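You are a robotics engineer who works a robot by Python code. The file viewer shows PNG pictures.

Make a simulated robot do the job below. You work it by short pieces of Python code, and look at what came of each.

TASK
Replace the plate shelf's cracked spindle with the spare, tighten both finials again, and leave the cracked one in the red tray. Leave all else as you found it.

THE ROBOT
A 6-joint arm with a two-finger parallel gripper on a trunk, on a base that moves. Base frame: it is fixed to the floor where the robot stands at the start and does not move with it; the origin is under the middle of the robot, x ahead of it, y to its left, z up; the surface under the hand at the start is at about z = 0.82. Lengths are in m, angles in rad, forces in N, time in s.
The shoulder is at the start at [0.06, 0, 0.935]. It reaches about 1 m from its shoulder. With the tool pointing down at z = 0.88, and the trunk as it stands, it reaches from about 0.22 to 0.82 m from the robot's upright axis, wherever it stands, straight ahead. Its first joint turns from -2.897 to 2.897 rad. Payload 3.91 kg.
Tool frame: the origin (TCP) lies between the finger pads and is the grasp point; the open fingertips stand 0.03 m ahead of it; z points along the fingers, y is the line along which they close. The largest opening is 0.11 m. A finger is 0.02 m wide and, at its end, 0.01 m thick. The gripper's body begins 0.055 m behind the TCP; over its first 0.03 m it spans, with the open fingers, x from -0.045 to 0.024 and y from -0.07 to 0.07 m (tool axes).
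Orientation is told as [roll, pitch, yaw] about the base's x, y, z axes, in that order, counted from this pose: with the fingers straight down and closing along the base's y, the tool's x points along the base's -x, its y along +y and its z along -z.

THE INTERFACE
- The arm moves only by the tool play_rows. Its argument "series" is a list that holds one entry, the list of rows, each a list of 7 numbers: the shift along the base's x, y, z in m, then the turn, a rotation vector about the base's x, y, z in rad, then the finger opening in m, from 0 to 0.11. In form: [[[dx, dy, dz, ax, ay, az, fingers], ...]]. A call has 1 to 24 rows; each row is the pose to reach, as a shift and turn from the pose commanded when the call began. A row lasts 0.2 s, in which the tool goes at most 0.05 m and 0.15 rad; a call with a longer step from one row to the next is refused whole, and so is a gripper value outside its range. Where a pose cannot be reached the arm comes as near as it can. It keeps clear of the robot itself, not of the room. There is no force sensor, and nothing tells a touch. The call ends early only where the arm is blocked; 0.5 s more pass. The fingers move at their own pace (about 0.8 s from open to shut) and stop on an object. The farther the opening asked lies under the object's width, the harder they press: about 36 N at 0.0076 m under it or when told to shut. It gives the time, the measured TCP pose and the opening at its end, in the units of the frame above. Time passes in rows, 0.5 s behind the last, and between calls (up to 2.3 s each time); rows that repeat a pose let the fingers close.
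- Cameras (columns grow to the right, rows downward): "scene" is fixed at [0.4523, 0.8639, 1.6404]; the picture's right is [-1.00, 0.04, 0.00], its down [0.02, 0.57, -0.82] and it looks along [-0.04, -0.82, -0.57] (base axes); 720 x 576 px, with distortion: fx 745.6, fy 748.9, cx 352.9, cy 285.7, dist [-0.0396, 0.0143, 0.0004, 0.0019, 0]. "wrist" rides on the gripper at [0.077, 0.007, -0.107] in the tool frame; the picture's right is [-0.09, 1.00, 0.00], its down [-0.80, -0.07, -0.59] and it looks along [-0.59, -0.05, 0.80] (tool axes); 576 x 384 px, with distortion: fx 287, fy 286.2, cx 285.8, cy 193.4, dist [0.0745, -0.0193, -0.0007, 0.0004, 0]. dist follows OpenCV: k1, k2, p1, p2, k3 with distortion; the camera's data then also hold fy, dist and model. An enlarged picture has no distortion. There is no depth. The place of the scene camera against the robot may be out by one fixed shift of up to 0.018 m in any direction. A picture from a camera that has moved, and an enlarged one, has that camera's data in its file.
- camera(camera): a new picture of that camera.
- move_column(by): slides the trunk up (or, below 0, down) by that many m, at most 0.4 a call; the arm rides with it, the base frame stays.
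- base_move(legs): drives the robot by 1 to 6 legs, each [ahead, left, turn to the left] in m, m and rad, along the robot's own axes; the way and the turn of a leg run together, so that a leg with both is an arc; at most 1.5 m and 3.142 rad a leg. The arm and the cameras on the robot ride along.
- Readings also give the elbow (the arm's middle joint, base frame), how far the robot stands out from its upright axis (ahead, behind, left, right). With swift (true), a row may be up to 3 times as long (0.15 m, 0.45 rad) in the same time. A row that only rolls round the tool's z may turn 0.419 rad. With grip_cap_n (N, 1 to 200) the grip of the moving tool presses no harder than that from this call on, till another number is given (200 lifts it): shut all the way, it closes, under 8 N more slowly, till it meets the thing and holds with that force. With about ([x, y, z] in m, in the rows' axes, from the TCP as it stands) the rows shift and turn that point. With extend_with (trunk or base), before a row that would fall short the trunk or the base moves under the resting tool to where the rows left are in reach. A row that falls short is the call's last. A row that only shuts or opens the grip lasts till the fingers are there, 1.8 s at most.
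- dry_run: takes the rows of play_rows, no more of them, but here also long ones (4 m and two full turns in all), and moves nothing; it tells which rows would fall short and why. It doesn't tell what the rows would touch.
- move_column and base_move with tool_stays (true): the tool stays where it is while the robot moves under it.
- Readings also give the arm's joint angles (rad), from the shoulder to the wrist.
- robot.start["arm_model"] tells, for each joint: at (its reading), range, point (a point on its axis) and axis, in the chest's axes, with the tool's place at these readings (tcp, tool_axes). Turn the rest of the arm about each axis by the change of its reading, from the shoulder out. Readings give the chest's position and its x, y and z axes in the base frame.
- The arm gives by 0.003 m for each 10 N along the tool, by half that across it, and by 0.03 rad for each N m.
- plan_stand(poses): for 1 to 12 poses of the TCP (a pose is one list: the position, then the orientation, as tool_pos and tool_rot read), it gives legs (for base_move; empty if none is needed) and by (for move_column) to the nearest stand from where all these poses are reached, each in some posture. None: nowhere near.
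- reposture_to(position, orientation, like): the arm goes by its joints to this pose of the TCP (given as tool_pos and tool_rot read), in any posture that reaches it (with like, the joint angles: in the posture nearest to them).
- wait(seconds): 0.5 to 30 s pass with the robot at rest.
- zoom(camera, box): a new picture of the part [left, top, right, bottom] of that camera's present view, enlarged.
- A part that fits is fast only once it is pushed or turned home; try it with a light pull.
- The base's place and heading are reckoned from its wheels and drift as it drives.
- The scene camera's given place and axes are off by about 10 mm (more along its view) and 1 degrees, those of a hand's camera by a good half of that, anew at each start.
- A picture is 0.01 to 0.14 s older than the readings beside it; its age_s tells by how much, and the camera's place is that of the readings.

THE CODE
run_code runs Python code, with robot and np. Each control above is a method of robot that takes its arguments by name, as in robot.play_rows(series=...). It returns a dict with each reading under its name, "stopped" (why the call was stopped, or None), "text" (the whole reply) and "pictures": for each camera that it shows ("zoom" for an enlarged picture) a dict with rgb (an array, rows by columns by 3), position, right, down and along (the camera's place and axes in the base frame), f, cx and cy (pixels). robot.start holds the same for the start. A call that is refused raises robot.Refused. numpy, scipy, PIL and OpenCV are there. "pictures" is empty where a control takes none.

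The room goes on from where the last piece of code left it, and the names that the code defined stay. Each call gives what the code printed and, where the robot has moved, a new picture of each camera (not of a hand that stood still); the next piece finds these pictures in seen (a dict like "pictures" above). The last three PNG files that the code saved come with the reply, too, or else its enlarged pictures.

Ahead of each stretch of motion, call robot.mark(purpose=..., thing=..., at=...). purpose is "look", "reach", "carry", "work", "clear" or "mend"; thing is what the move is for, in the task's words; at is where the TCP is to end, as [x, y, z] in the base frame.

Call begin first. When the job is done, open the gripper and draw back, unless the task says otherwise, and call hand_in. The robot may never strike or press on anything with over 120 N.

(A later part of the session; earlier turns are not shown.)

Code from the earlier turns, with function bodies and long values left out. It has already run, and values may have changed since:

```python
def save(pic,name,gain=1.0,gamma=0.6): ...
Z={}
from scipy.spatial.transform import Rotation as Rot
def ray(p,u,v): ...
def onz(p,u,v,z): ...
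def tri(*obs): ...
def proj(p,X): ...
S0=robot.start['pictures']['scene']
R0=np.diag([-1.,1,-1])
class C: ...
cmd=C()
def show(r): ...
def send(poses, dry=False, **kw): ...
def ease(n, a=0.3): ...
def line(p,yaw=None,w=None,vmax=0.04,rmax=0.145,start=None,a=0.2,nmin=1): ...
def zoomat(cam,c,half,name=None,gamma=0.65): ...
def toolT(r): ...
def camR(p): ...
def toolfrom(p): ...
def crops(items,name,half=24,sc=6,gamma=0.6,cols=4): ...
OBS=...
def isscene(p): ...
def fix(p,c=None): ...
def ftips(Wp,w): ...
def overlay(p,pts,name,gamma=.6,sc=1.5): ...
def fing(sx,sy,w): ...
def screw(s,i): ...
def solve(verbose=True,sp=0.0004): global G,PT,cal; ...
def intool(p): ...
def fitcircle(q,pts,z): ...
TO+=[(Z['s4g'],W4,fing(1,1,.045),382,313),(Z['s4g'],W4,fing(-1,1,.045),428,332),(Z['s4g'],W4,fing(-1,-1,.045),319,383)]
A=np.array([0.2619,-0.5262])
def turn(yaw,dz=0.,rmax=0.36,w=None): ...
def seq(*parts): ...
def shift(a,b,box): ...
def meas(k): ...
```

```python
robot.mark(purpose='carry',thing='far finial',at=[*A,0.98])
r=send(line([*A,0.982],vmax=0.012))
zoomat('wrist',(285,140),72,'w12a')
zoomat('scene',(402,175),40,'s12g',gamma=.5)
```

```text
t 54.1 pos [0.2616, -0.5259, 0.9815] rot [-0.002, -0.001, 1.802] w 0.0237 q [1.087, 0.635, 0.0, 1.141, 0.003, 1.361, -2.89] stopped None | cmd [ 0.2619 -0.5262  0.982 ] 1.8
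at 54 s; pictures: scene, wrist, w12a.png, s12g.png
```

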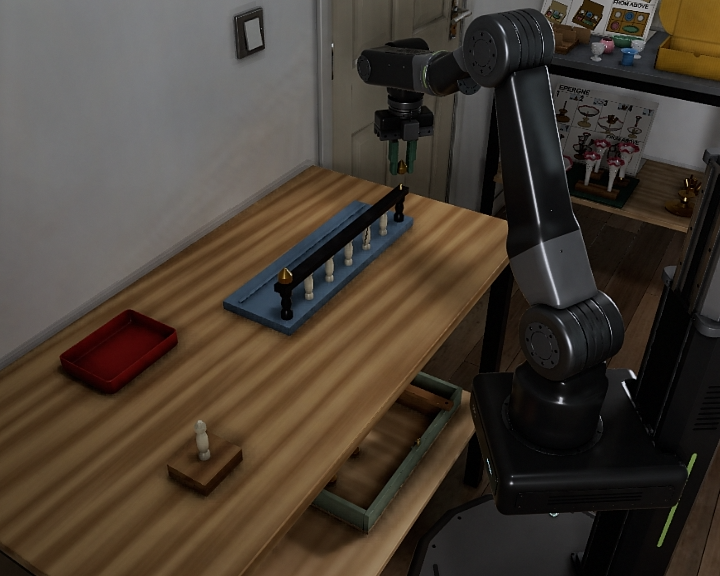

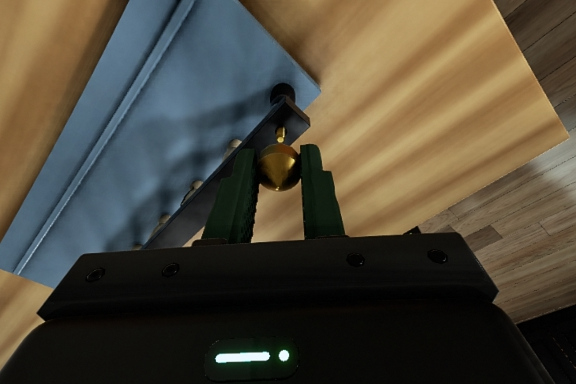

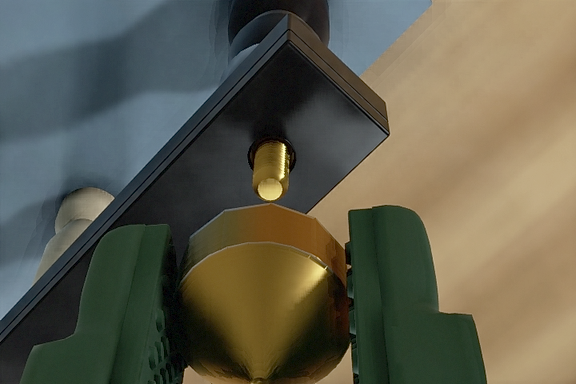

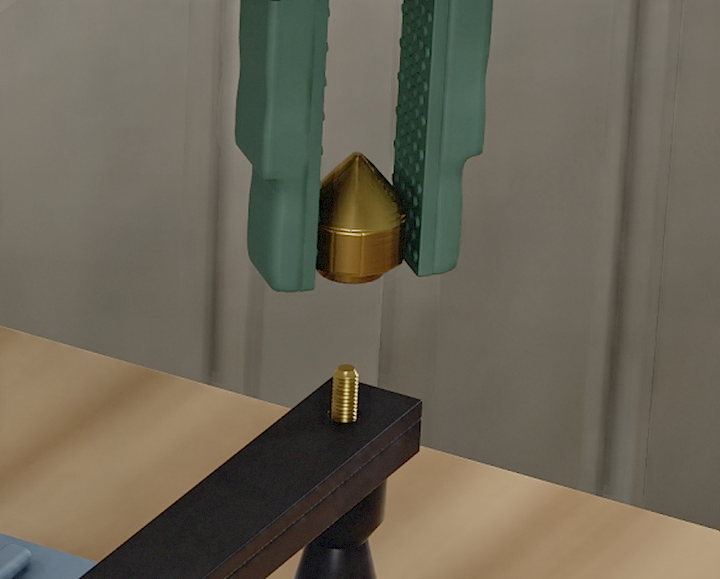

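```python
from scipy.interpolate import splprep,splev
def curve(pts,yaw=None,w=None,vmax=0.04,rmax=0.145,start=None,a=0.2,rad=0.03,yend=1.0,ybeg=0.0,nmin=1,wat=0.0):
    # polyline with rounded corners, eased; yaw changes between the row fractions ybeg..yend
    p0,y0,w0=start if start else (cmd.p,cmd.yaw,cmd.w)
    yaw=y0 if yaw is None else yaw; w=w0 if w is None else w
    P=[np.array(p0,float)]+[np.array(p,float) for p in pts]; D=[P[0]]
    for i in range(1,len(P)-1):
        a0=P[i-1]-P[i];b0=P[i+1]-P[i];la,lb=np.linalg.norm(a0),np.linalg.norm(b0)
        ra=min(rad,la*(0.5 if i>1 else 0.9));rb=min(rad,lb*(0.5 if i<len(P)-2 else 0.9))
        s,e=P[i]+a0/la*ra,P[i]+b0/lb*rb
        D+=[(1-t)**2*s+2*t*(1-t)*P[i]+t*t*e for t in np.linspace(0,1,12)]
    D.append(P[-1]);D=np.array(D);L=np.r_[0,np.cumsum(np.linalg.norm(np.diff(D,axis=0),axis=1))]
    n=max(nmin,int(np.ceil(max(L[-1]/vmax/(1-a),abs(yaw-y0)/rmax/0.88/(yend-ybeg)+ (1 if yaw!=y0 else 0)))))
    i0=int(round(n*ybeg));i1=max(i0+1,int(round(n*yend)))
    ys=np.r_[np.zeros(i0),ease(i1-i0,0.12),np.ones(n-i1)]
    return [(np.array([np.interp(s*L[-1],L,D[:,k]) for k in range(3)]),y0+(yaw-y0)*ys[i],w if (i+1)/n>=wat else w0) for i,s in enumerate(ease(n,a))]
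FA=np.array([0.140,-0.5275])
robot.mark(purpose='carry',thing='far finial',at=[*FA,0.852])
rows=curve([[*FA,0.982],[*FA,0.858]],yaw=0.0,rad=0.06,yend=0.9)
rows+=line([*FA,0.852],start=rows[-1],vmax=0.004)
r=send(rows)
zoomat('wrist',(285,160),72,'w13a')
zoomat('scene',proj(fix(S0),[*FA,0.84]),40,'s13g',gamma=.5)
```

```text
t 58.2 pos [0.1399, -0.5281, 0.8517] rot [0.0, 0.0, 0.003] w 0.0237 q [1.299, 0.724, 0.0, 1.401, 0.0, 1.016, -1.299] stopped None | cmd [ 0.14   -0.5275  0.852 ] 0.0
at 58 s; pictures: scene, wrist, w13a.png, s13g.png
```

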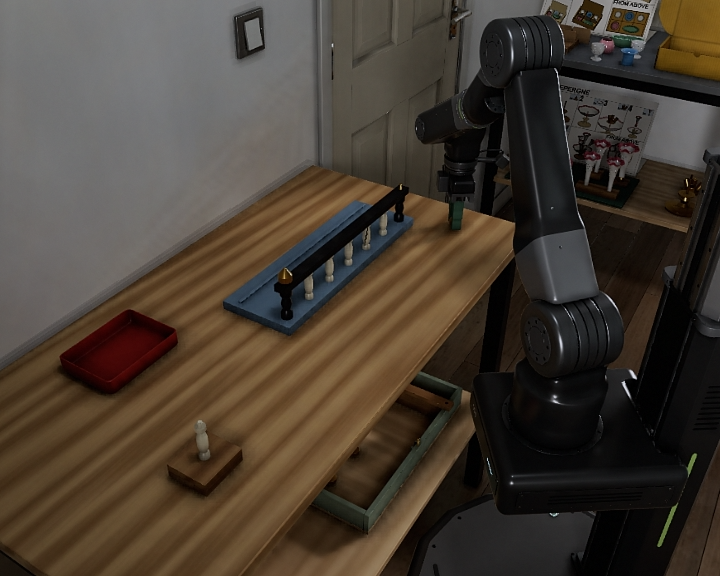

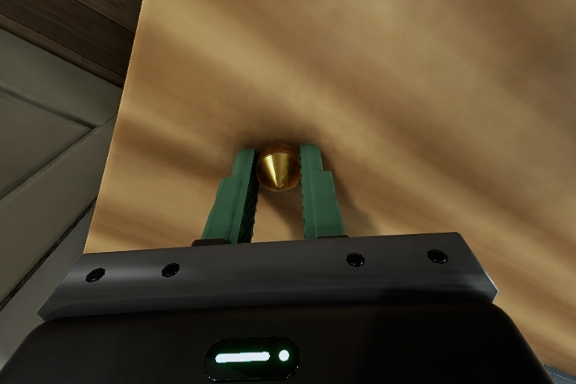

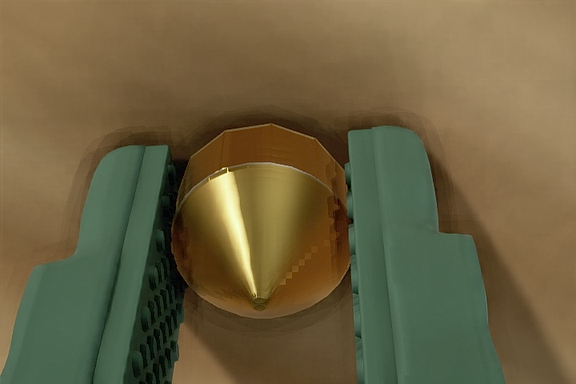

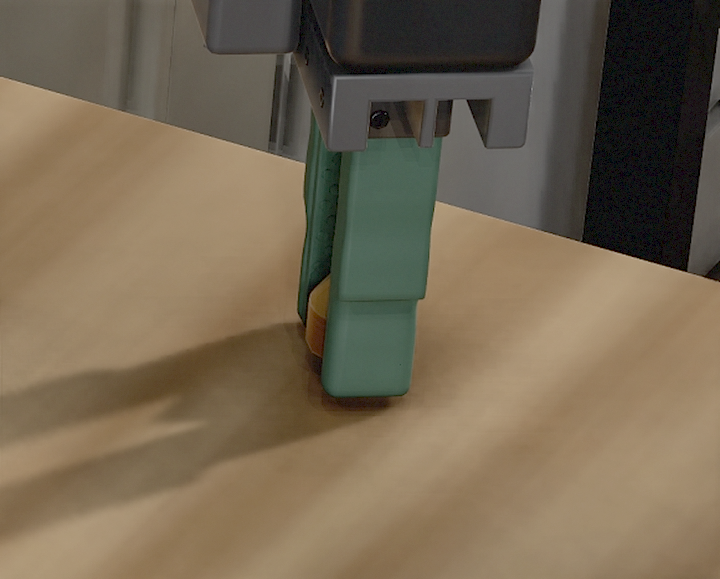

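```python
Z['sB2']=robot.zoom(camera='scene',box=[240,245,360,341])['pictures']['zoom']
print(shift(Z['sB'],Z['sB2'],(225,130,320,240)))
tb=onz(fix(Z['sB']),270,137,0.9417);print(tb, np.linalg.norm(tb-PT['tipA']))
robot.mark(purpose='clear',thing='far finial',at=[*FA,0.92])
rows=seq(dict(w=0.045,rep=2),dict(dz=0.04,vmax=0.025))
r=send(rows)
robot.mark(purpose='reach',thing='near finial',at=[tb[0],tb[1],0.945])
rows=curve([[*FA,0.99],[0.40,-0.27,1.02]],yaw=-1.9,w=0.055,rad=0.08,ybeg=0.1)
r=send(rows)
W14=robot.camera(camera='wrist')['pictures']['wrist']
```

```text
[-1.92  1.05  1.  ]
[ 0.4957 -0.1933  0.9417] 0.40698355312709755
t 60.2 pos [0.1397, -0.5251, 0.8908] rot [0.002, 0.0, 0.003] w 0.0446 q [1.297, 0.668, 0.0, 1.365, 0.0, 1.108, -1.299] stopped None | cmd [ 0.14   -0.5275  0.892 ] 0.0
t 64.2 pos [0.4014, -0.2692, 1.0204] rot [0.004, 0.001, -1.899] w 0.0547 q [0.517, 0.323, 0.0, 1.482, 0.0, 1.332, 1.382] stopped None | cmd [ 0.4  -0.27  1.02] -1.9
at 64 s; pictures: scene, wrist, 077_zoom.png
```

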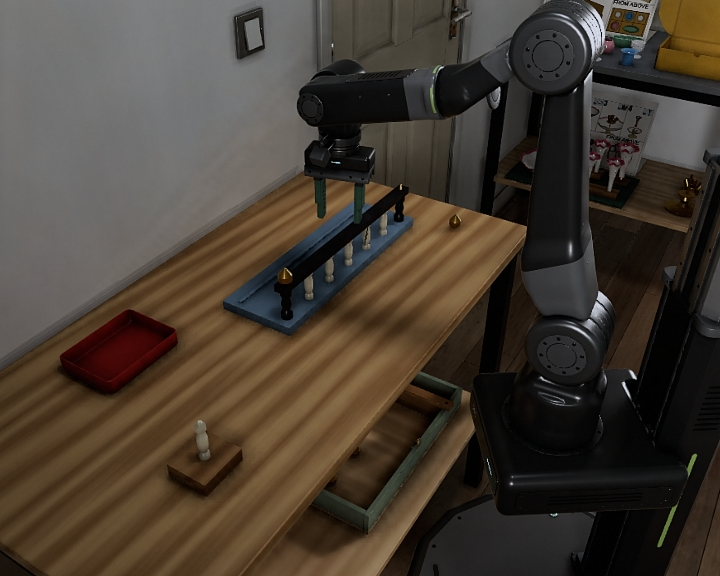

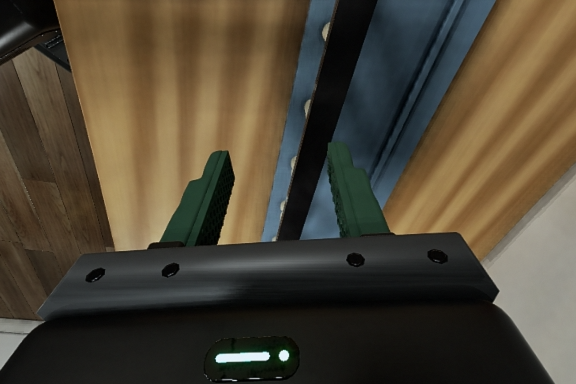

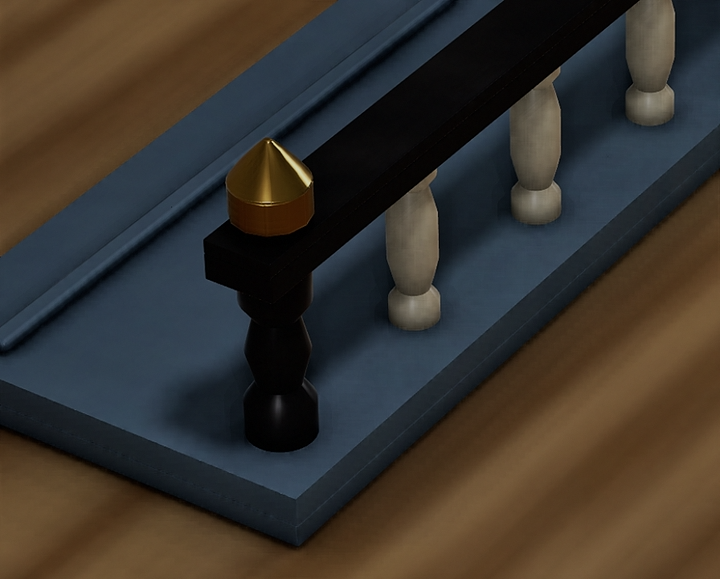

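```python
zoomat('scene',(340,195),50,'s14g')
print({kk:np.round(proj(fix(Z['s14g']),X)).tolist() for kk,X in ftips(W14,.055).items() if kk[2]==0})
r=send(line([0.4962,-0.1928,0.99],-3.3,0.05))
W15=robot.camera(camera='wrist')['pictures']['wrist']
zoomat('wrist',(285,130),72,'w15a')
zoomat('scene',(287,255),50,'s15g')
print({kk:np.round(proj(fix(Z['s15g']),X)).tolist() for kk,X in ftips(W15,.05).items() if kk[2]==0})
```

```text
{(-1, -1, 0): [472.0, 456.0], (-1, 1, 0): [255.0, 424.0], (1, -1, 0): [450.0, 495.0], (1, 1, 0): [230.0, 463.0]}
t 67.1 pos [0.4958, -0.1915, 0.9914] rot [0.0, -0.003, 2.986] w 0.0498 q [0.279, 0.447, 0.0, 1.407, -0.002, 1.292, 3.019] stopped None | cmd [ 0.4962 -0.1928  0.99  ] -3.3
{(-1, -1, 0): [357.0, 374.0], (-1, 1, 0): [394.0, 259.0], (1, -1, 0): [271.0, 369.0], (1, 1, 0): [310.0, 255.0]}
at 67 s; pictures: scene, wrist, s14g.png, w15a.png, s15g.png
```

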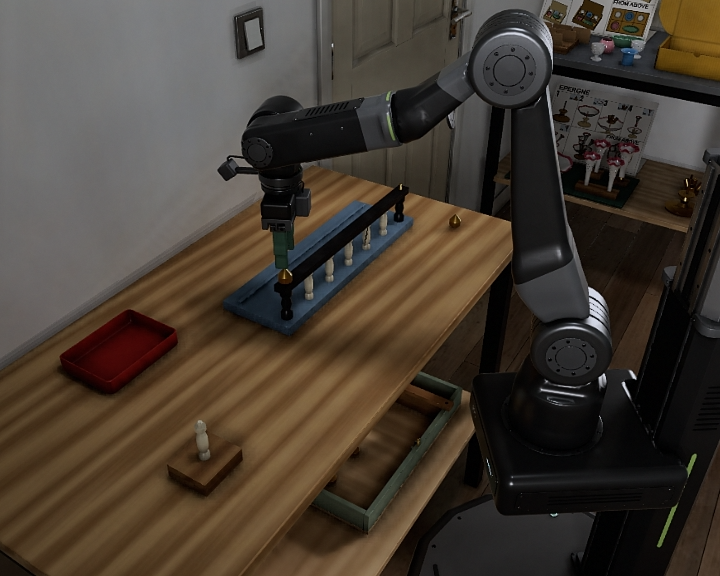

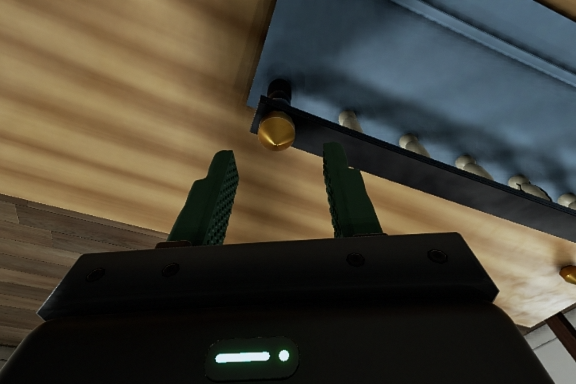

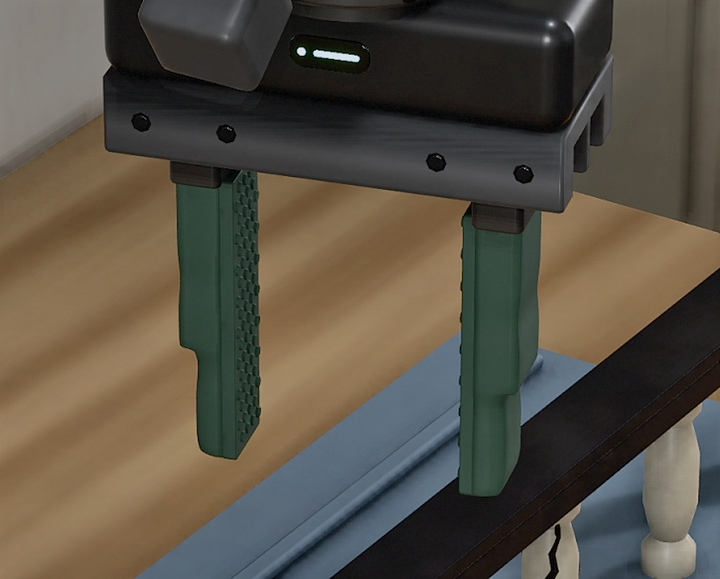

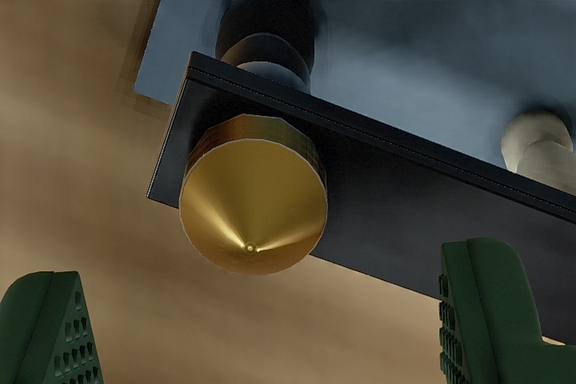

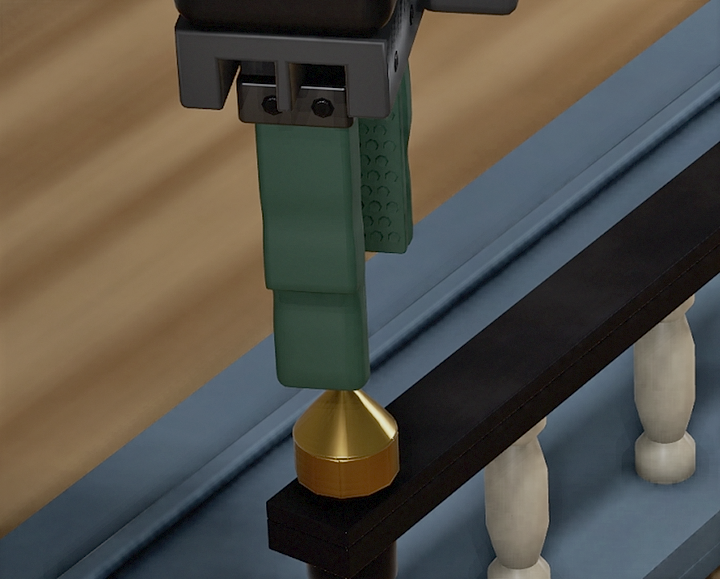

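```python
TO+=[(Z['s14g'],W14,screw(1,1),141,122),(Z['s14g'],W14,screw(1,0),226,133),(Z['s14g'],W14,screw(-1,0),436,162),(Z['s14g'],W14,screw(-1,1),523,173),
(Z['s14g'],W14,fing(1,1,.055),235,459),(Z['s14g'],W14,fing(-1,1,.055),258,424),(Z['s14g'],W14,fing(1,-1,.055),459,493),(Z['s15g'],W15,fing(-1,1,.05),403,253)]
OBS['tipB']=[(Z['w15a'],250,248),(Z['sB2'],268,138)]
OBS['railBft']=[(Z['w15a'],146,198),(Z['sB2'],271,264),(Z['s15g'],349,544)]
OBS['railBbt']=[(Z['w15a'],186,77),(Z['sB2'],204,238),(Z['s15g'],266,503)]
OBS['brdBft']=[(Z['w15a'],134,92),(Z['sB2'],296,499)]
solve(True)
q=intool(Z['w15a']); t,R=toolfrom(W15)
print('\n',t,onz(fix(Z['w15a']),250,248,0.9417), onz(fix(Z['sB2']),268,138,0.9417))
```

```text
cost 73.88158284461846 n 156 
cal [ 0.0043 -0.0029 -0.0119 -0.0112 -0.0066 -0.0033 -0.0004  0.0136 -0.0017  0.0032  0.0189  0.0052] 
sd  [0.0002 0.0003 0.0006 0.0017 0.0012 0.0019 0.0017 0.0019 0.0024 0.0015 0.0012 0.0014] 
G [ 0.0096  0.0008  0.0235 -0.0642  0.0252  0.0459]
tipA [ 0.2621 -0.5266  0.9417] [0.0002 0.0002 0.0004]
railAft [ 0.2432 -0.534   0.9126] [0.0002 0.0003 0.0004]
railAbt [ 0.2612 -0.5476  0.9105] [0.0004 0.0003 0.0012]
brdAft [ 0.2295 -0.534   0.8397] [0.0003 0.0003 0.0006]
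brdAbt [ 0.3506 -0.6186  0.8413] [0.0005 0.0009 0.0011]
tc1 [-0.0298 -0.5149  0.8185] [0.0016 0.0011 0.0019]
tc2 [ 0.4424 -0.843   0.8232] [0.0025 0.0046 0.0035]
tipB [ 0.4992 -0.1899  0.9424] [0.0004 0.0004 0.0007]
railBft [ 0.4987 -0.1689  0.912 ] [0.0004 0.0004 0.0006]
railBbt [ 0.5184 -0.1829  0.9134] [0.0003 0.0004 0.0006]
brdBft [ 0.4946 -0.1563  0.8399] [0.0004 0.0004 0.0008]
tipA w [-0.1  0.4]; tipA w [-0.   0.3]; tipA w [ 0.7 -0.6]; tipA w [-0.7  1.1]; tipA S [-0.   0.9]; tipA w [ 1.1 -0.1]; railAft w [-0.  -0.4]; railAft w [0.1 0.7]; railAft w [-1.1  0.5]; railAft S [-0.   0.3]; railAft w [ 0.7 -0.3]; railAbt w [ 0.5 -0.7]; railAbt w [0.5 0.6]; brdAft w [ 0.3 -0.7]; brdAft w [0.1 0.6]; brdAft w [-1.2  0.4]; brdAft S [ 0.1 -0.2]; brdAft w [ 0.6 -0.5]; brdAbt w [ 0.4 -1. ]; brdAbt w [-0.3  0.2]; brdAbt S [0.9 0. ]; tc1 w [-0.6  1.6]; tc1 w [-1.9 -0.5]; tc1 S [ 2.  -0.1]; tc2 w [-0.  0.]; tc2 S [0. 0.]; tipB w [0.2 0.3]; tipB S [-0.4  0.2]; railBft w [-0.1 -0.1]; railBft S [0.3 1.6]; railBft S [-0.2 -1.5]; railBbt w [0.1 0.2]; railBbt S [-0.2  0.4]; railBbt S [-0.1 -0.3]; brdBft w [-0.1 -0.3]; brdBft S [ 0.3 -0.1]; F w [-0.1 -0.3]; F w [-0.1 -0.3]; F w [-0.  -0.1]; F S [-0.1 -0.5]; F S [-0.2 -0.5]; F S [0.3 0. ]; F S [0.2 0.2]; F S [0.3 0.3]; F S [0.4 0.7]; F S [0.8 1.1]; F S [0.7 1.4]; F S [-0.7 -1.7]; F S [-0.5 -1. ]; F S [-0.2 -1. ]; F w [-0.1 -0. ]; F w [-0.1 -0. ]; F w [-0.1  0. ]; F w [-0.1  0. ]; F S [0.5 0. ]; F S [ 0.2 -0.1]; F S [0.2 0. ]; F S [ 0.1 -0.1]; F S [0.6 0.6]; F S [0.  0.5]; F S [-1.7 -0.9]; F S [-1.  -0.2]; F S [-0.8 -0.2]; F S [-0.3 -0. ]; F S [-0.2 -0. ]; F S [-0.2 -0.4]; F S [-0.1 -0.3]; F S [0.2 0.2]; F S [ 0.2 -0.3]; F S [ 0.4 -0.2]; F S [0.  0.3]; 
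 [ 0.4979 -0.1923  0.9907] [ 0.4992 -0.1897  0.9417] [ 0.4989 -0.1913  0.9417]
at 67 s; pictures: none, as the robot has not moved
```

```python
B=np.array([0.4990,-0.1903])
r=send(line([*B,0.9450],-3.2,0.04,vmax=0.02))
zoomat('wrist',(285,160),72,'w16a')
zoomat('scene',(287,270),50,'s16g')
def tipfind(p,c,z):
    return onz(intool(p),*c,z)
```

```text
t 68.6 pos [0.501, -0.1905, 0.9463] rot [-0.003, -0.002, 3.083] w 0.0399 q [0.271, 0.497, 0.0, 1.471, 0.002, 1.175, 2.93] stopped None | cmd [ 0.499  -0.1903  0.945 ] -3.2
at 69 s; pictures: scene, wrist, w16a.png, s16g.png
```

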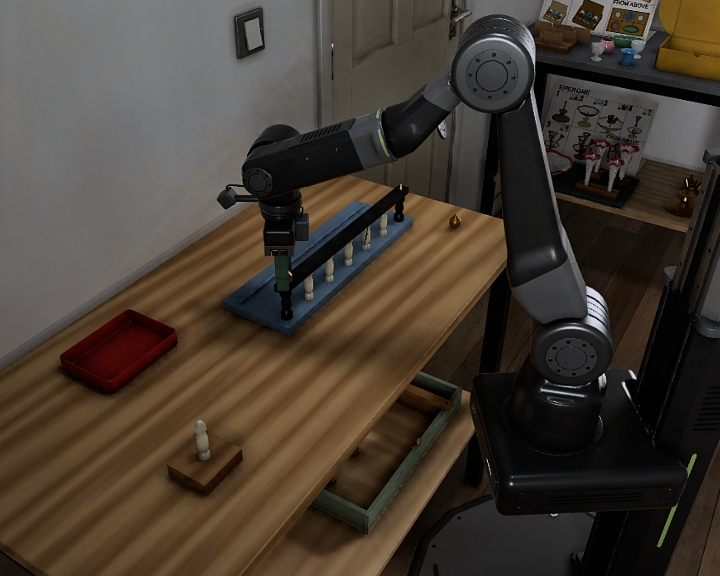

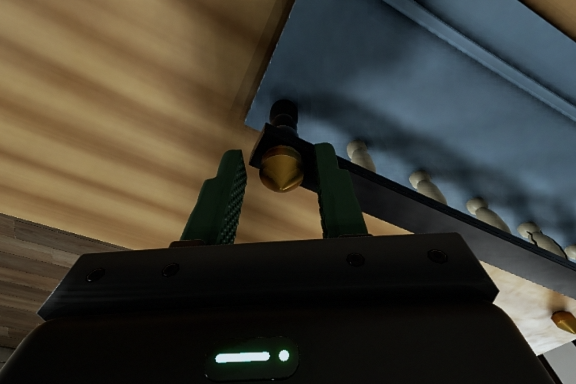

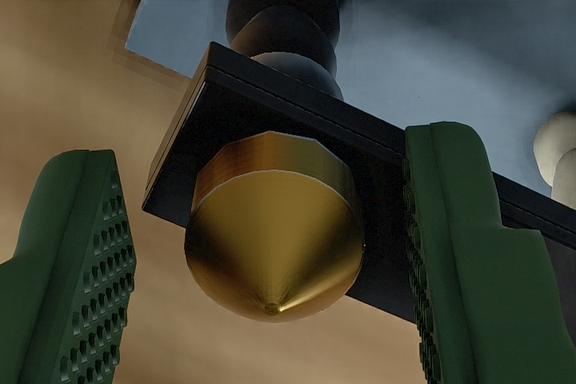

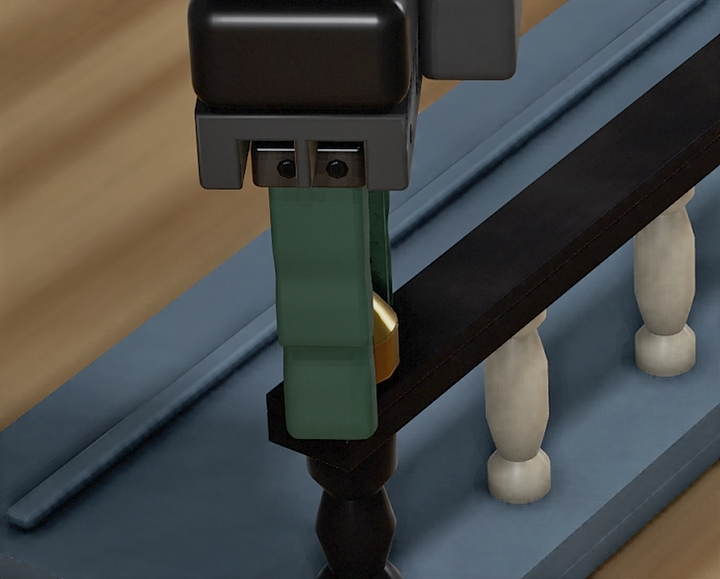

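```python
print(tipfind(Z['w16a'],(272,309),0.0035),tipfind(Z['w6a'],(258,306),0.0028),tipfind(Z['w11a'],(258,304),0.003))
B=np.array([0.4982,-0.1913])
robot.mark(purpose='work',thing='near finial',at=[*B,0.945])
p=np.array([*B,0.945])
r=send([(p,-3.2,0.0)]*2+[(p,-3.2+d,0.0) for d in (0.04,0.12,0.22,0.30)])
zoomat('wrist',(285,160),72,'w17a')
zoomat('scene',(287,270),50,'s17g')
print(shift(Z['s16g'],Z['s17g'],(630,280,700,390)),shift(Z['s16g'],Z['s17g'],(300,490,400,550)))
```

```text
[-0.0011  0.0015  0.0035] [ 0.     -0.0002  0.0028] [ 0.0002 -0.0002  0.003 ]
t 70.1 pos [0.4983, -0.1909, 0.9469] rot [-0.004, -0.004, -2.899] w 0.0235 q [0.274, 0.496, 0.0, 1.471, 0.002, 1.176, 2.627] stopped None | cmd [ 0.4982 -0.1913  0.945 ] -2.9
[ 0.07 -0.12  1.  ] [ 0.06 -0.41  0.99]
at 70 s; pictures: scene, wrist, w17a.png, s17g.png
```

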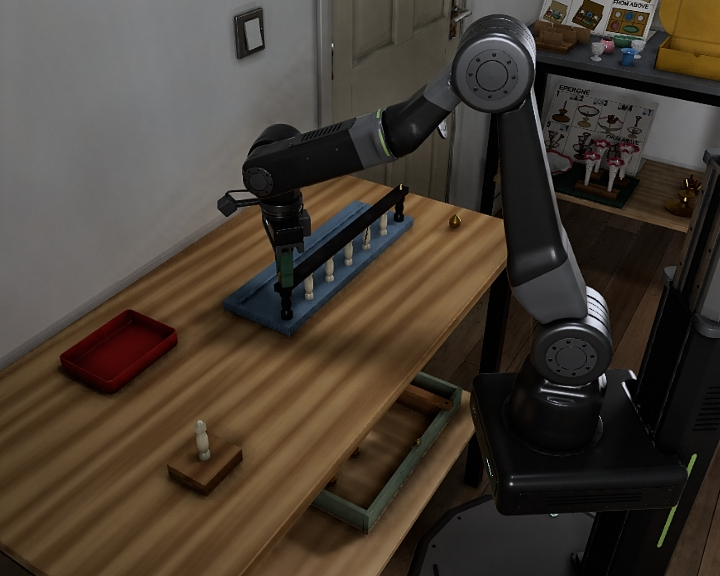

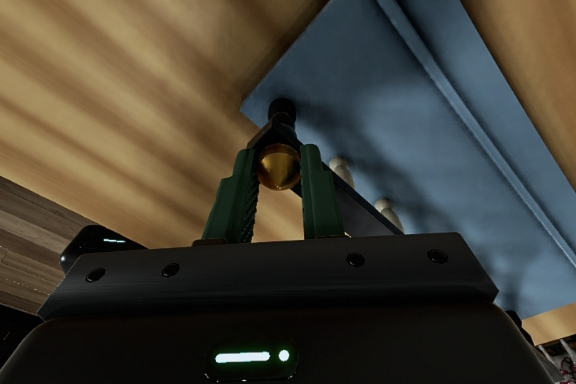

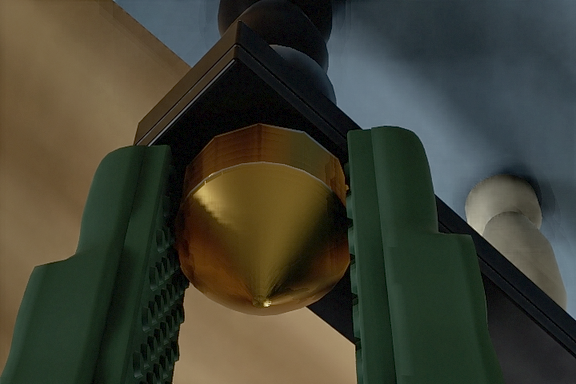

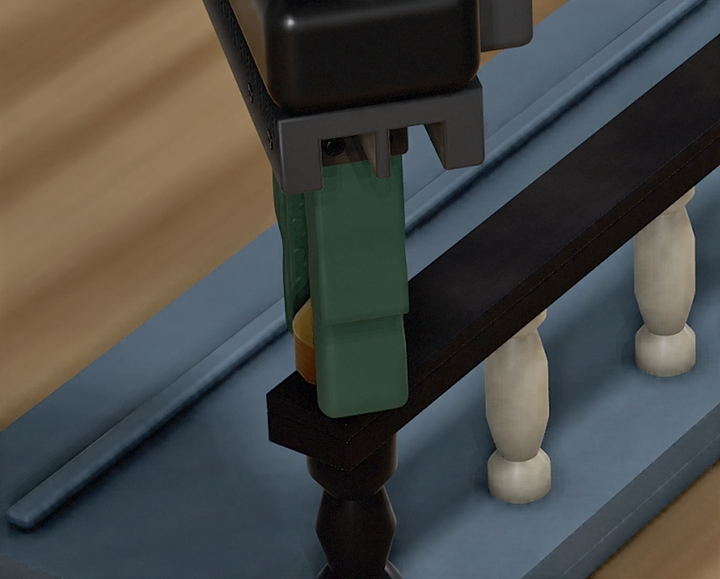

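```python
r=send(seq(dict(yaw=2.6,dz=0.001,rmax=0.38,a=0.12)))
for i in range(1,5):
    r=send(seq(dict(p=[*B,0.9448+0.00092*i],w=0.038,rep=1),dict(yaw=-3.2,rmax=0.40,a=0.12)))
    if r['stopped']: break
    r=send(seq(dict(w=0.0,rep=2),dict(yaw=2.6,dz=0.001 if i<4 else 0.0035,rmax=0.38,a=0.12)))
    if r['stopped'] or abs(r['width']-0.0236)>0.0015: break
    zoomat('scene',(287,270),50,'tmp'); print(i,shift(Z['s16g'],Z['tmp'],(300,490,400,550)))
zoomat('wrist',(285,160),72,'w18a')
zoomat('scene',(287,270),50,'s18g')
```

```text
t 73.8 pos [0.498, -0.1908, 0.9475] rot [-0.002, 0.001, 2.604] w 0.0235 q [0.274, 0.492, 0.0, 1.473, 0.002, 1.173, -2.88] stopped None | cmd [ 0.4982 -0.1913  0.946 ] 2.6
t 78.2 pos [0.4987, -0.1912, 0.9453] rot [-0.002, 0.0, 3.077] w 0.0388 q [0.276, 0.496, 0.0, 1.473, 0.002, 1.173, 2.927] stopped None | cmd [ 0.4982 -0.1913  0.9457] -3.2
t 83.1 pos [0.4973, -0.19, 0.9476] rot [-0.002, -0.003, 2.601] w 0.0235 q [0.276, 0.494, 0.0, 1.471, 0.003, 1.175, -2.878] stopped None | cmd [ 0.4982 -0.1913  0.9467] 2.6
1 [ 0.24 -0.23  0.97]
t 87.6 pos [0.4984, -0.1906, 0.9462] rot [-0.005, 0.0, 3.081] w 0.0372 q [0.276, 0.496, 0.0, 1.47, 0.003, 1.176, 2.927] stopped None | cmd [ 0.4982 -0.1913  0.9466] -3.2
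t 92.5 pos [0.499, -0.1917, 0.9478] rot [-0.005, 0.0, 2.606] w 0.0239 q [0.278, 0.494, 0.0, 1.468, 0.005, 1.176, -2.883] stopped None | cmd [ 0.4982 -0.1913  0.9476] 2.6
2 [-2.91 -0.72  0.97]
t 96.9 pos [0.4985, -0.1916, 0.9466] rot [-0.002, -0.002, 3.081] w 0.0381 q [0.274, 0.494, 0.0, 1.47, 0.002, 1.178, 2.927] stopped None | cmd [ 0.4982 -0.1913  0.9476] -3.2
t 101.8 pos [0.499, -0.191, 0.949] rot [-0.004, -0.002, 2.602] w 0.0236 q [0.276, 0.494, 0.0, 1.468, 0.003, 1.18, -2.876] stopped None | cmd [ 0.4982 -0.1913  0.9486] 2.6
3 [-2.19 -0.46  0.97]
t 106.3 pos [0.4979, -0.191, 0.9488] rot [0.001, -0.006, 3.083] w 0.0384 q [0.274, 0.494, 0.0, 1.466, -0.002, 1.185, 2.925] stopped None | cmd [ 0.4982 -0.1913  0.9485] -3.2
t 111.2 pos [0.4982, -0.1919, 0.9518] rot [0.001, -0.003, 2.604] w 0.0242 q [0.276, 0.489, 0.0, 1.464, 0.0, 1.19, -2.876] stopped None | cmd [ 0.4982 -0.1913  0.952 ] 2.6
4 [-1.91 -2.04  0.98]
at 111 s; pictures: scene, wrist, tmp.png, w18a.png, s18g.png
```

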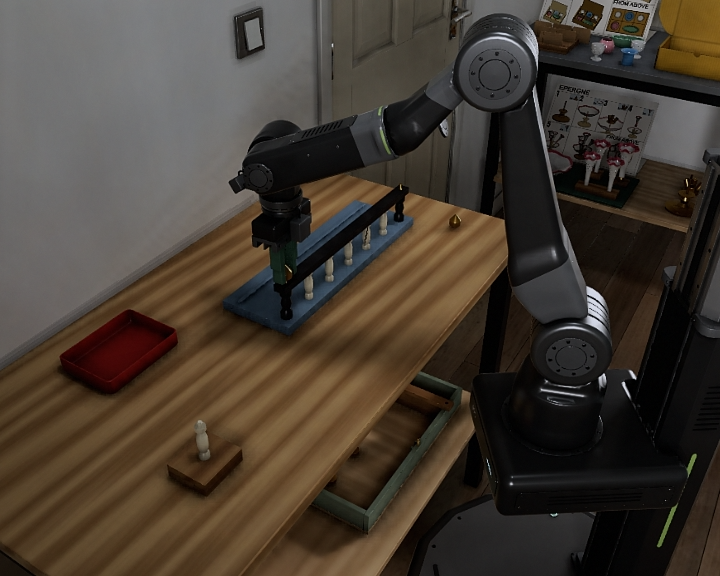

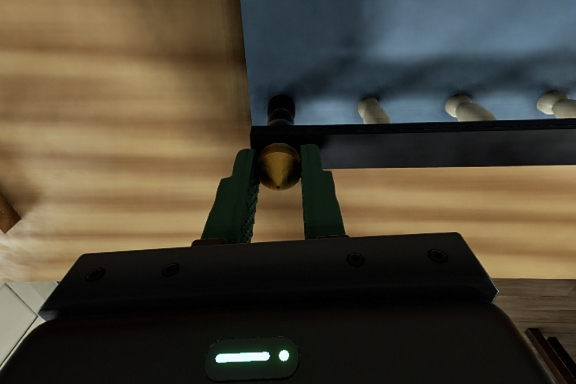

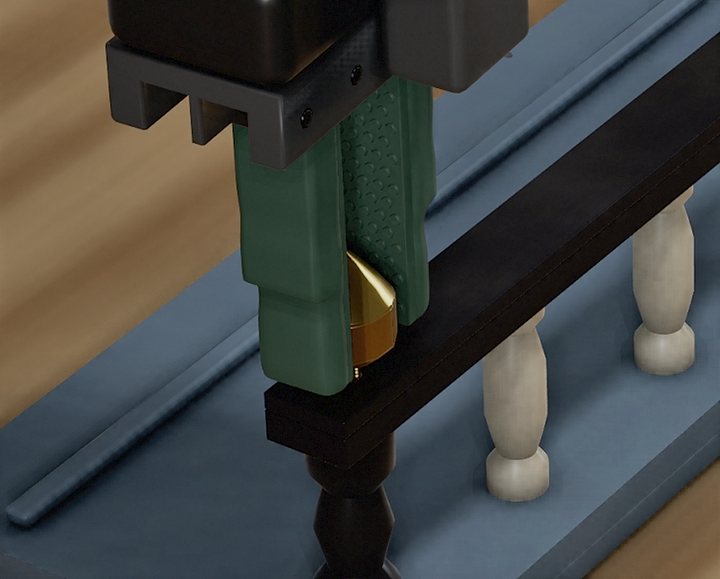

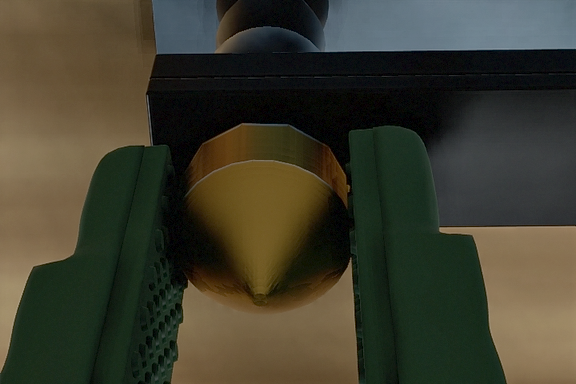

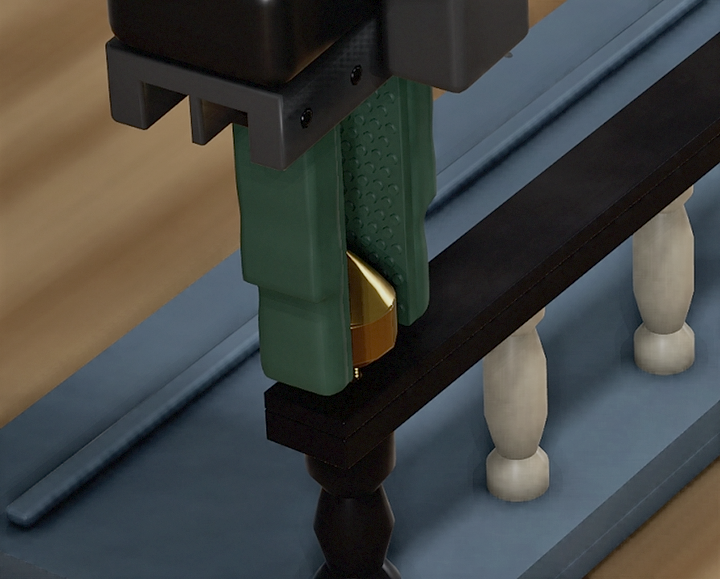

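```python
robot.mark(purpose='carry',thing='near finial',at=[*B,0.982])
r=send(line([*B,0.956],vmax=0.003))
zoomat('scene',(287,270),50,'s19g')
print(shift(Z['s16g'],Z['s19g'],(300,490,400,550)),shift(Z['s18g'],Z['s19g'],(350,260,400,370)),shift(Z['s18g'],Z['s19g'],(110,50,300,160)))
```

```text
t 111.9 pos [0.4985, -0.1908, 0.9553] rot [0.001, -0.004, 2.604] w 0.0242 q [0.274, 0.485, 0.0, 1.457, 0.0, 1.201, -2.875] stopped None | cmd [ 0.4982 -0.1913  0.956 ] 2.6
[-1.9  -2.01  0.98] [ -2.97 -13.8    0.99] [ -3.17 -14.39   1.  ]
at 112 s; pictures: scene, wrist, s19g.png
```

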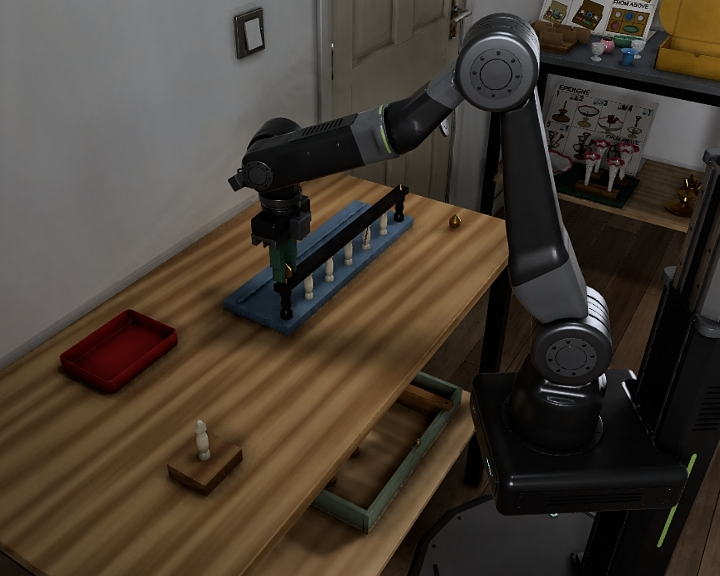

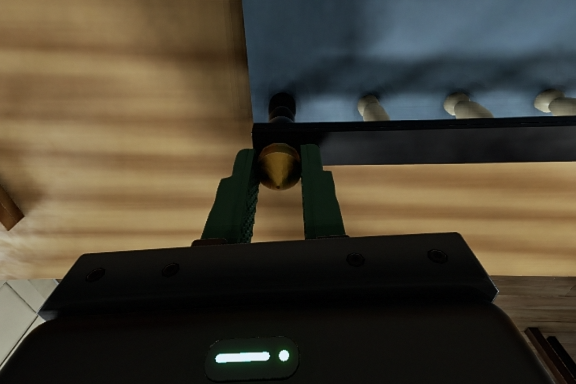

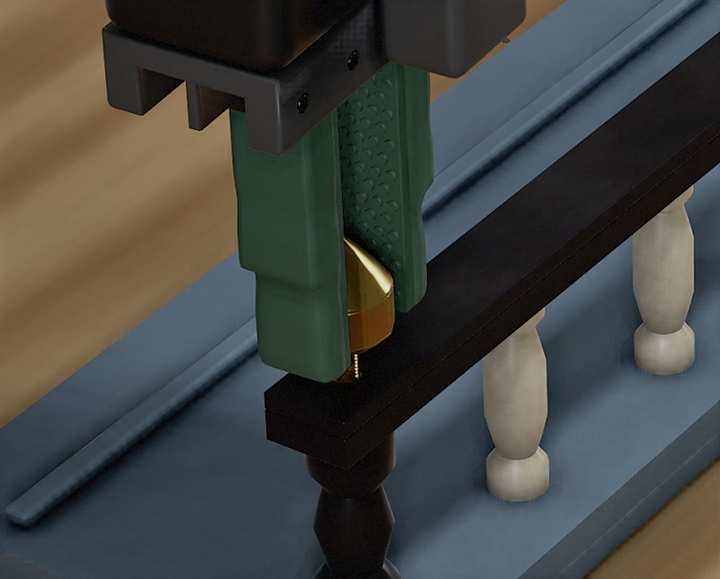

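```python
FB=np.array([0.4565,-0.0765])
robot.mark(purpose='carry',thing='near finial',at=[*FB,0.852])
rows=line([*B,0.968],vmax=0.012)
rows+=curve([[*B,0.99],[*FB,0.99],[*FB,0.858]],yaw=1.6,rad=0.06,start=rows[-1],yend=0.85,ybeg=0.1)
rows+=line([*FB,0.852],start=rows[-1],vmax=0.004)
r=send(rows)
zoomat('wrist',(285,160),72,'w20a')
zoomat('scene',proj(fix(S0),[*FB,0.84]),40,'s20g',gamma=.5)
zoomat('scene',(287,285),40,'s20b',gamma=.5)
```

```text
t 115.4 pos [0.4565, -0.0761, 0.8533] rot [-0.001, -0.001, 1.604] w 0.0242 q [0.028, 0.504, 0.0, 1.799, 0.0, 0.838, -1.632] stopped None | cmd [ 0.4565 -0.0765  0.852 ] 1.6
at 115 s; pictures: scene, wrist, w20a.png, s20g.png, s20b.png
```

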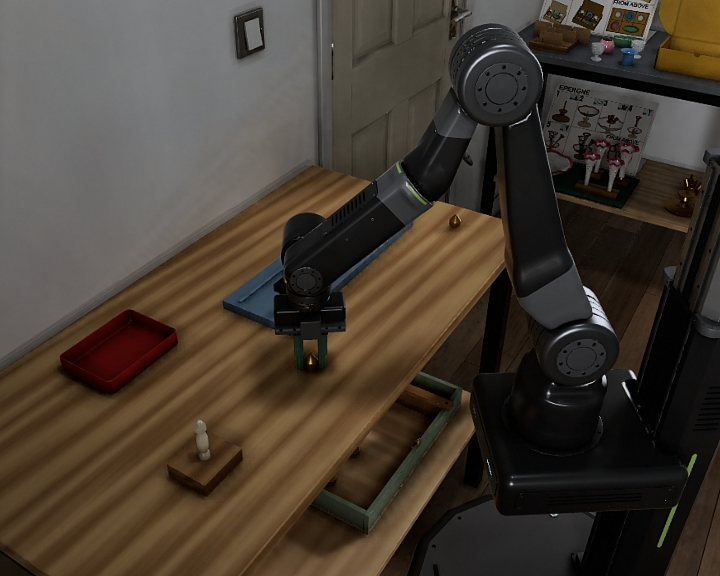

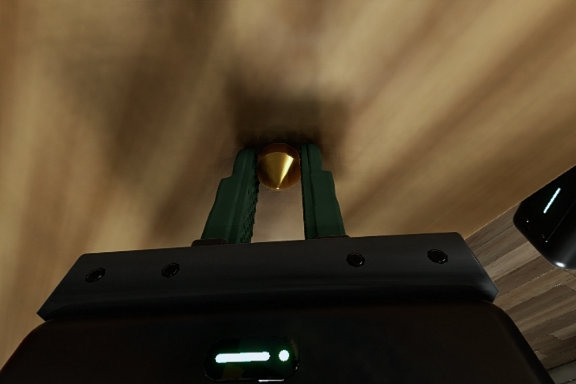

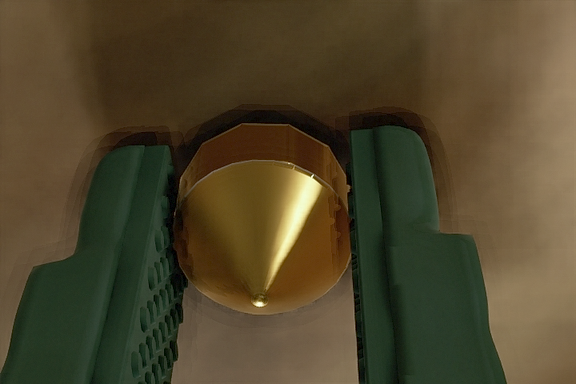

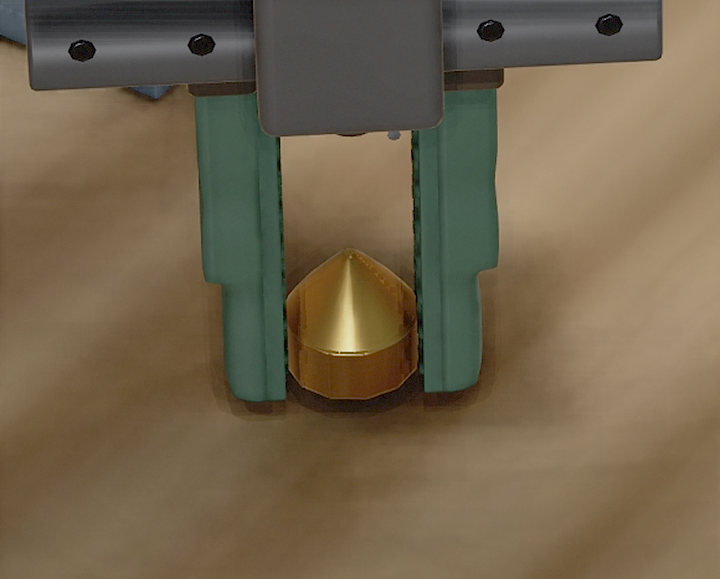

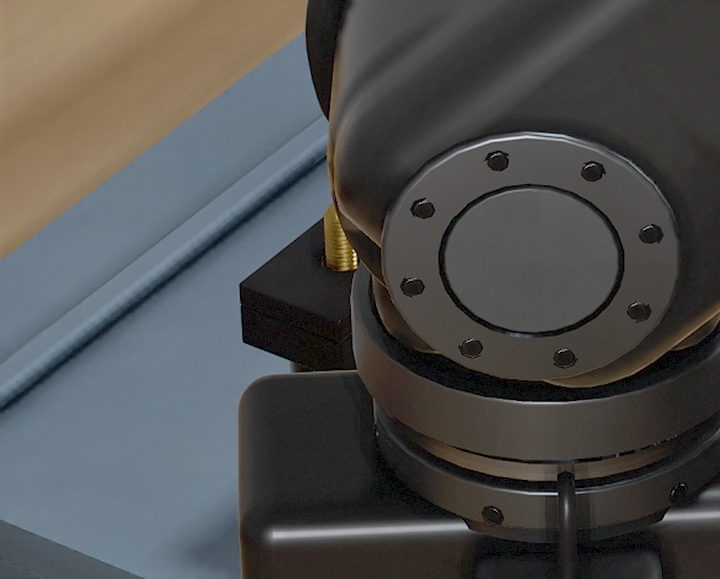

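```python
robot.mark(purpose='clear',thing='near finial',at=[*FB,0.89])
r=send(seq(dict(w=0.045,rep=2),dict(dz=0.035,vmax=0.025)))
M=np.array([0.3801,-0.3588]);PSI=0.956
robot.mark(purpose='reach',thing='top rail',at=[*M,0.932])
r=send(curve([[*FB,0.99],[*M,0.99],[*M,0.965]],yaw=PSI,w=0.045,rad=0.07,yend=0.8))
W21=robot.camera(camera='wrist')['pictures']['wrist']
zoomat('wrist',(288,125),180,'w21a',gamma=.5)
zoomat('scene',(402,195),30,'s21A',gamma=.5)
zoomat('scene',(287,290),30,'s21B',gamma=.5)
```

```text
t 117.1 pos [0.4569, -0.0753, 0.8877] rot [-0.001, -0.001, 1.604] w 0.0451 q [0.026, 0.436, 0.0, 1.766, 0.0, 0.937, -1.628] stopped None | cmd [ 0.4565 -0.0765  0.887 ] 1.6
t 119.9 pos [0.3801, -0.3591, 0.964] rot [0.0, 0.001, 0.957] w 0.0451 q [0.705, 0.478, 0.0, 1.44, 0.0, 1.222, -1.663] stopped None | cmd [ 0.3801 -0.3588  0.965 ] 0.956
at 120 s; pictures: scene, wrist, w21a.png, s21A.png, s21B.png
```

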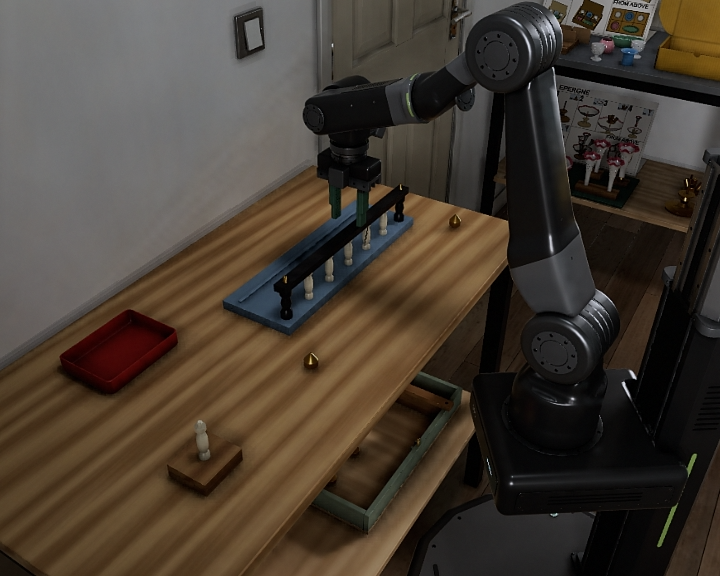

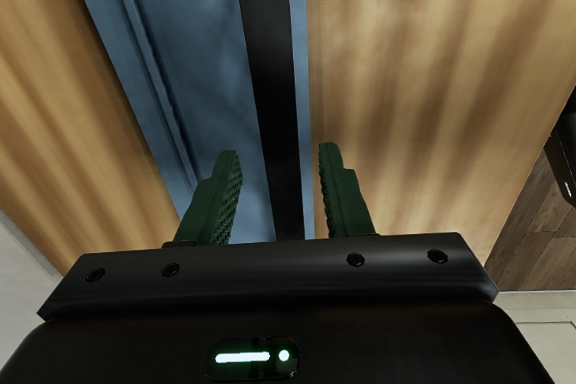

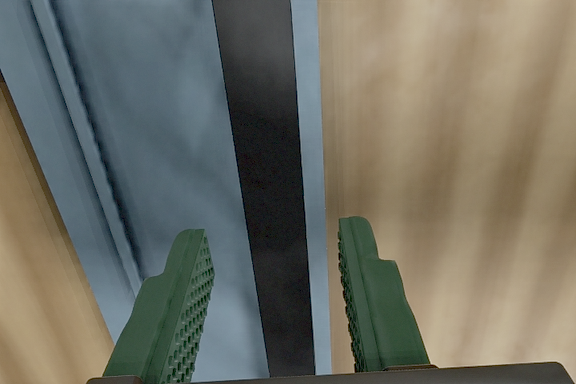

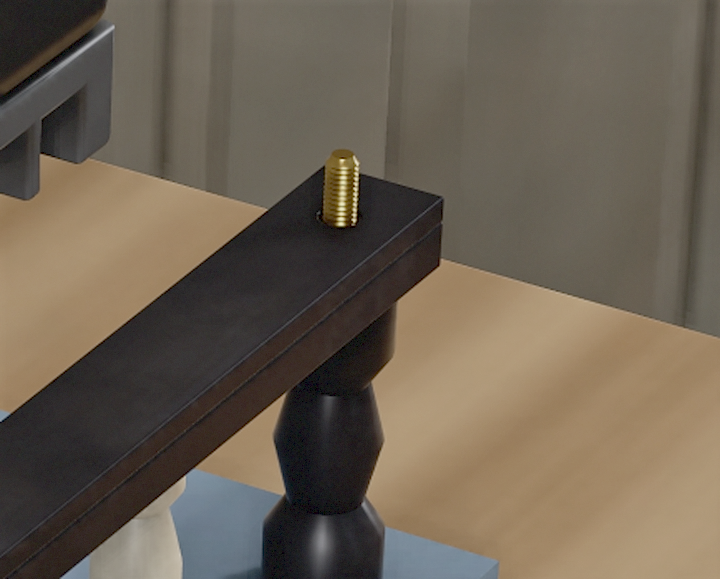

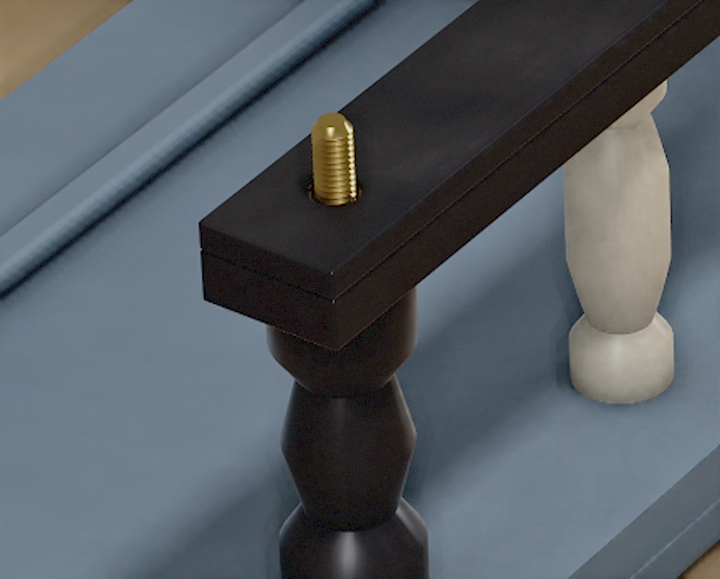

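```python
from scipy.ndimage import gaussian_filter,map_coordinates
def edge(p,a,b,half=5,ch=None,n=60):
    # subpixel edge between pixel points a and b
    im=p['rgb'].astype(float)
    g=im.mean(2) if ch is None else im@np.array(ch,float)
    g=gaussian_filter(g,0.8);a=np.array(a,float);b=np.array(b,float);d=(b-a)/np.linalg.norm(b-a);nn=np.array([d[1],-d[0]])
    s=np.arange(-half,half+.01,.25);P=[]
    for t in np.linspace(0,1,n):
        c=a+(b-a)*t;xy=c+s[:,None]*nn;v=map_coordinates(g,[xy[:,1],xy[:,0]],order=1,mode='nearest');dv=np.abs(np.gradient(v))
        i=dv.argmax();w=np.clip(dv-0.5*dv[i],0,None)*(np.abs(s-s[i])<2.1);P.append(c+nn*(w@s)/w.sum())
    return np.array(P)
def toolline(p,P,z):
    q=intool(p);X=np.array([onz(q,u,v,z) for u,v in P]);k=np.ones(len(X),bool)
    for _ in range(3):
        c=np.polyfit(X[k,0],X[k,1],1);e=X[:,1]-np.polyval(c,X[:,0]);k=np.abs(e)<2.5*e[k].std()+1e-6
    return np.array([c[0],c[1],e[k].std(),X[:,0].min(),X[:,0].max()])
def railmeas(p,ztop,y0=0.,xr=(0.06,-0.05),half=8):
    q=intool(p);out=[]
    for s in(-1,1):
        a,b=[proj(q,[x,y0+s*0.012,ztop]) for x in xr]
        out.append(toolline(p,edge(p,a,b,half),ztop))
    return np.array(out)
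def boardmeas(p,ztop,y,xr=(0.06,-0.1),half=6,sl=0):
    q=intool(p);a,b=[proj(q,[x,y+sl*x,ztop]) for x in xr]
    return toolline(p,edge(p,a,b,half,ch=[1,0,-1]),ztop)
t,R=toolfrom(W21);print(t,Rot.from_matrix(R@R0.T).as_euler('xyz'))
np.set_printoptions(precision=5)
print(railmeas(Z['w21a'],t[2]-0.9125));print(boardmeas(Z['w21a'],t[2]-0.84,0.023))
sA=onz(fix(Z['s21A']),343,153,0.9255);sB=onz(fix(Z['s21B']),331,118,0.9255);print(sA,sB,(sA+sB)/2,np.arctan2(*(sB-sA)[[1,0]]),np.linalg.norm(sB-sA))
print(onz(fix(Z['s21A']),340,217,0.9125),onz(fix(Z['s21B']),335,193,0.9125))
```

```text
[ 0.3795 -0.36    0.9651] [-0.0007  0.0013  0.9585]
[[ 0.00163 -0.01218  0.00003 -0.05002  0.05999]
 [ 0.00251  0.01171  0.00003 -0.05     0.06   ]]
[ 0.00145  0.02273  0.00003 -0.09999  0.06001]
[ 0.26211 -0.52639  0.9255 ] [ 0.49966 -0.19141  0.9255 ] [ 0.38088 -0.3589   0.9255 ] 0.9539468885470866 0.4106522572304858
[ 0.26195 -0.52749  0.9125 ] [ 0.49968 -0.19157  0.9125 ]
at 120 s; pictures: none, as the robot has not moved
```

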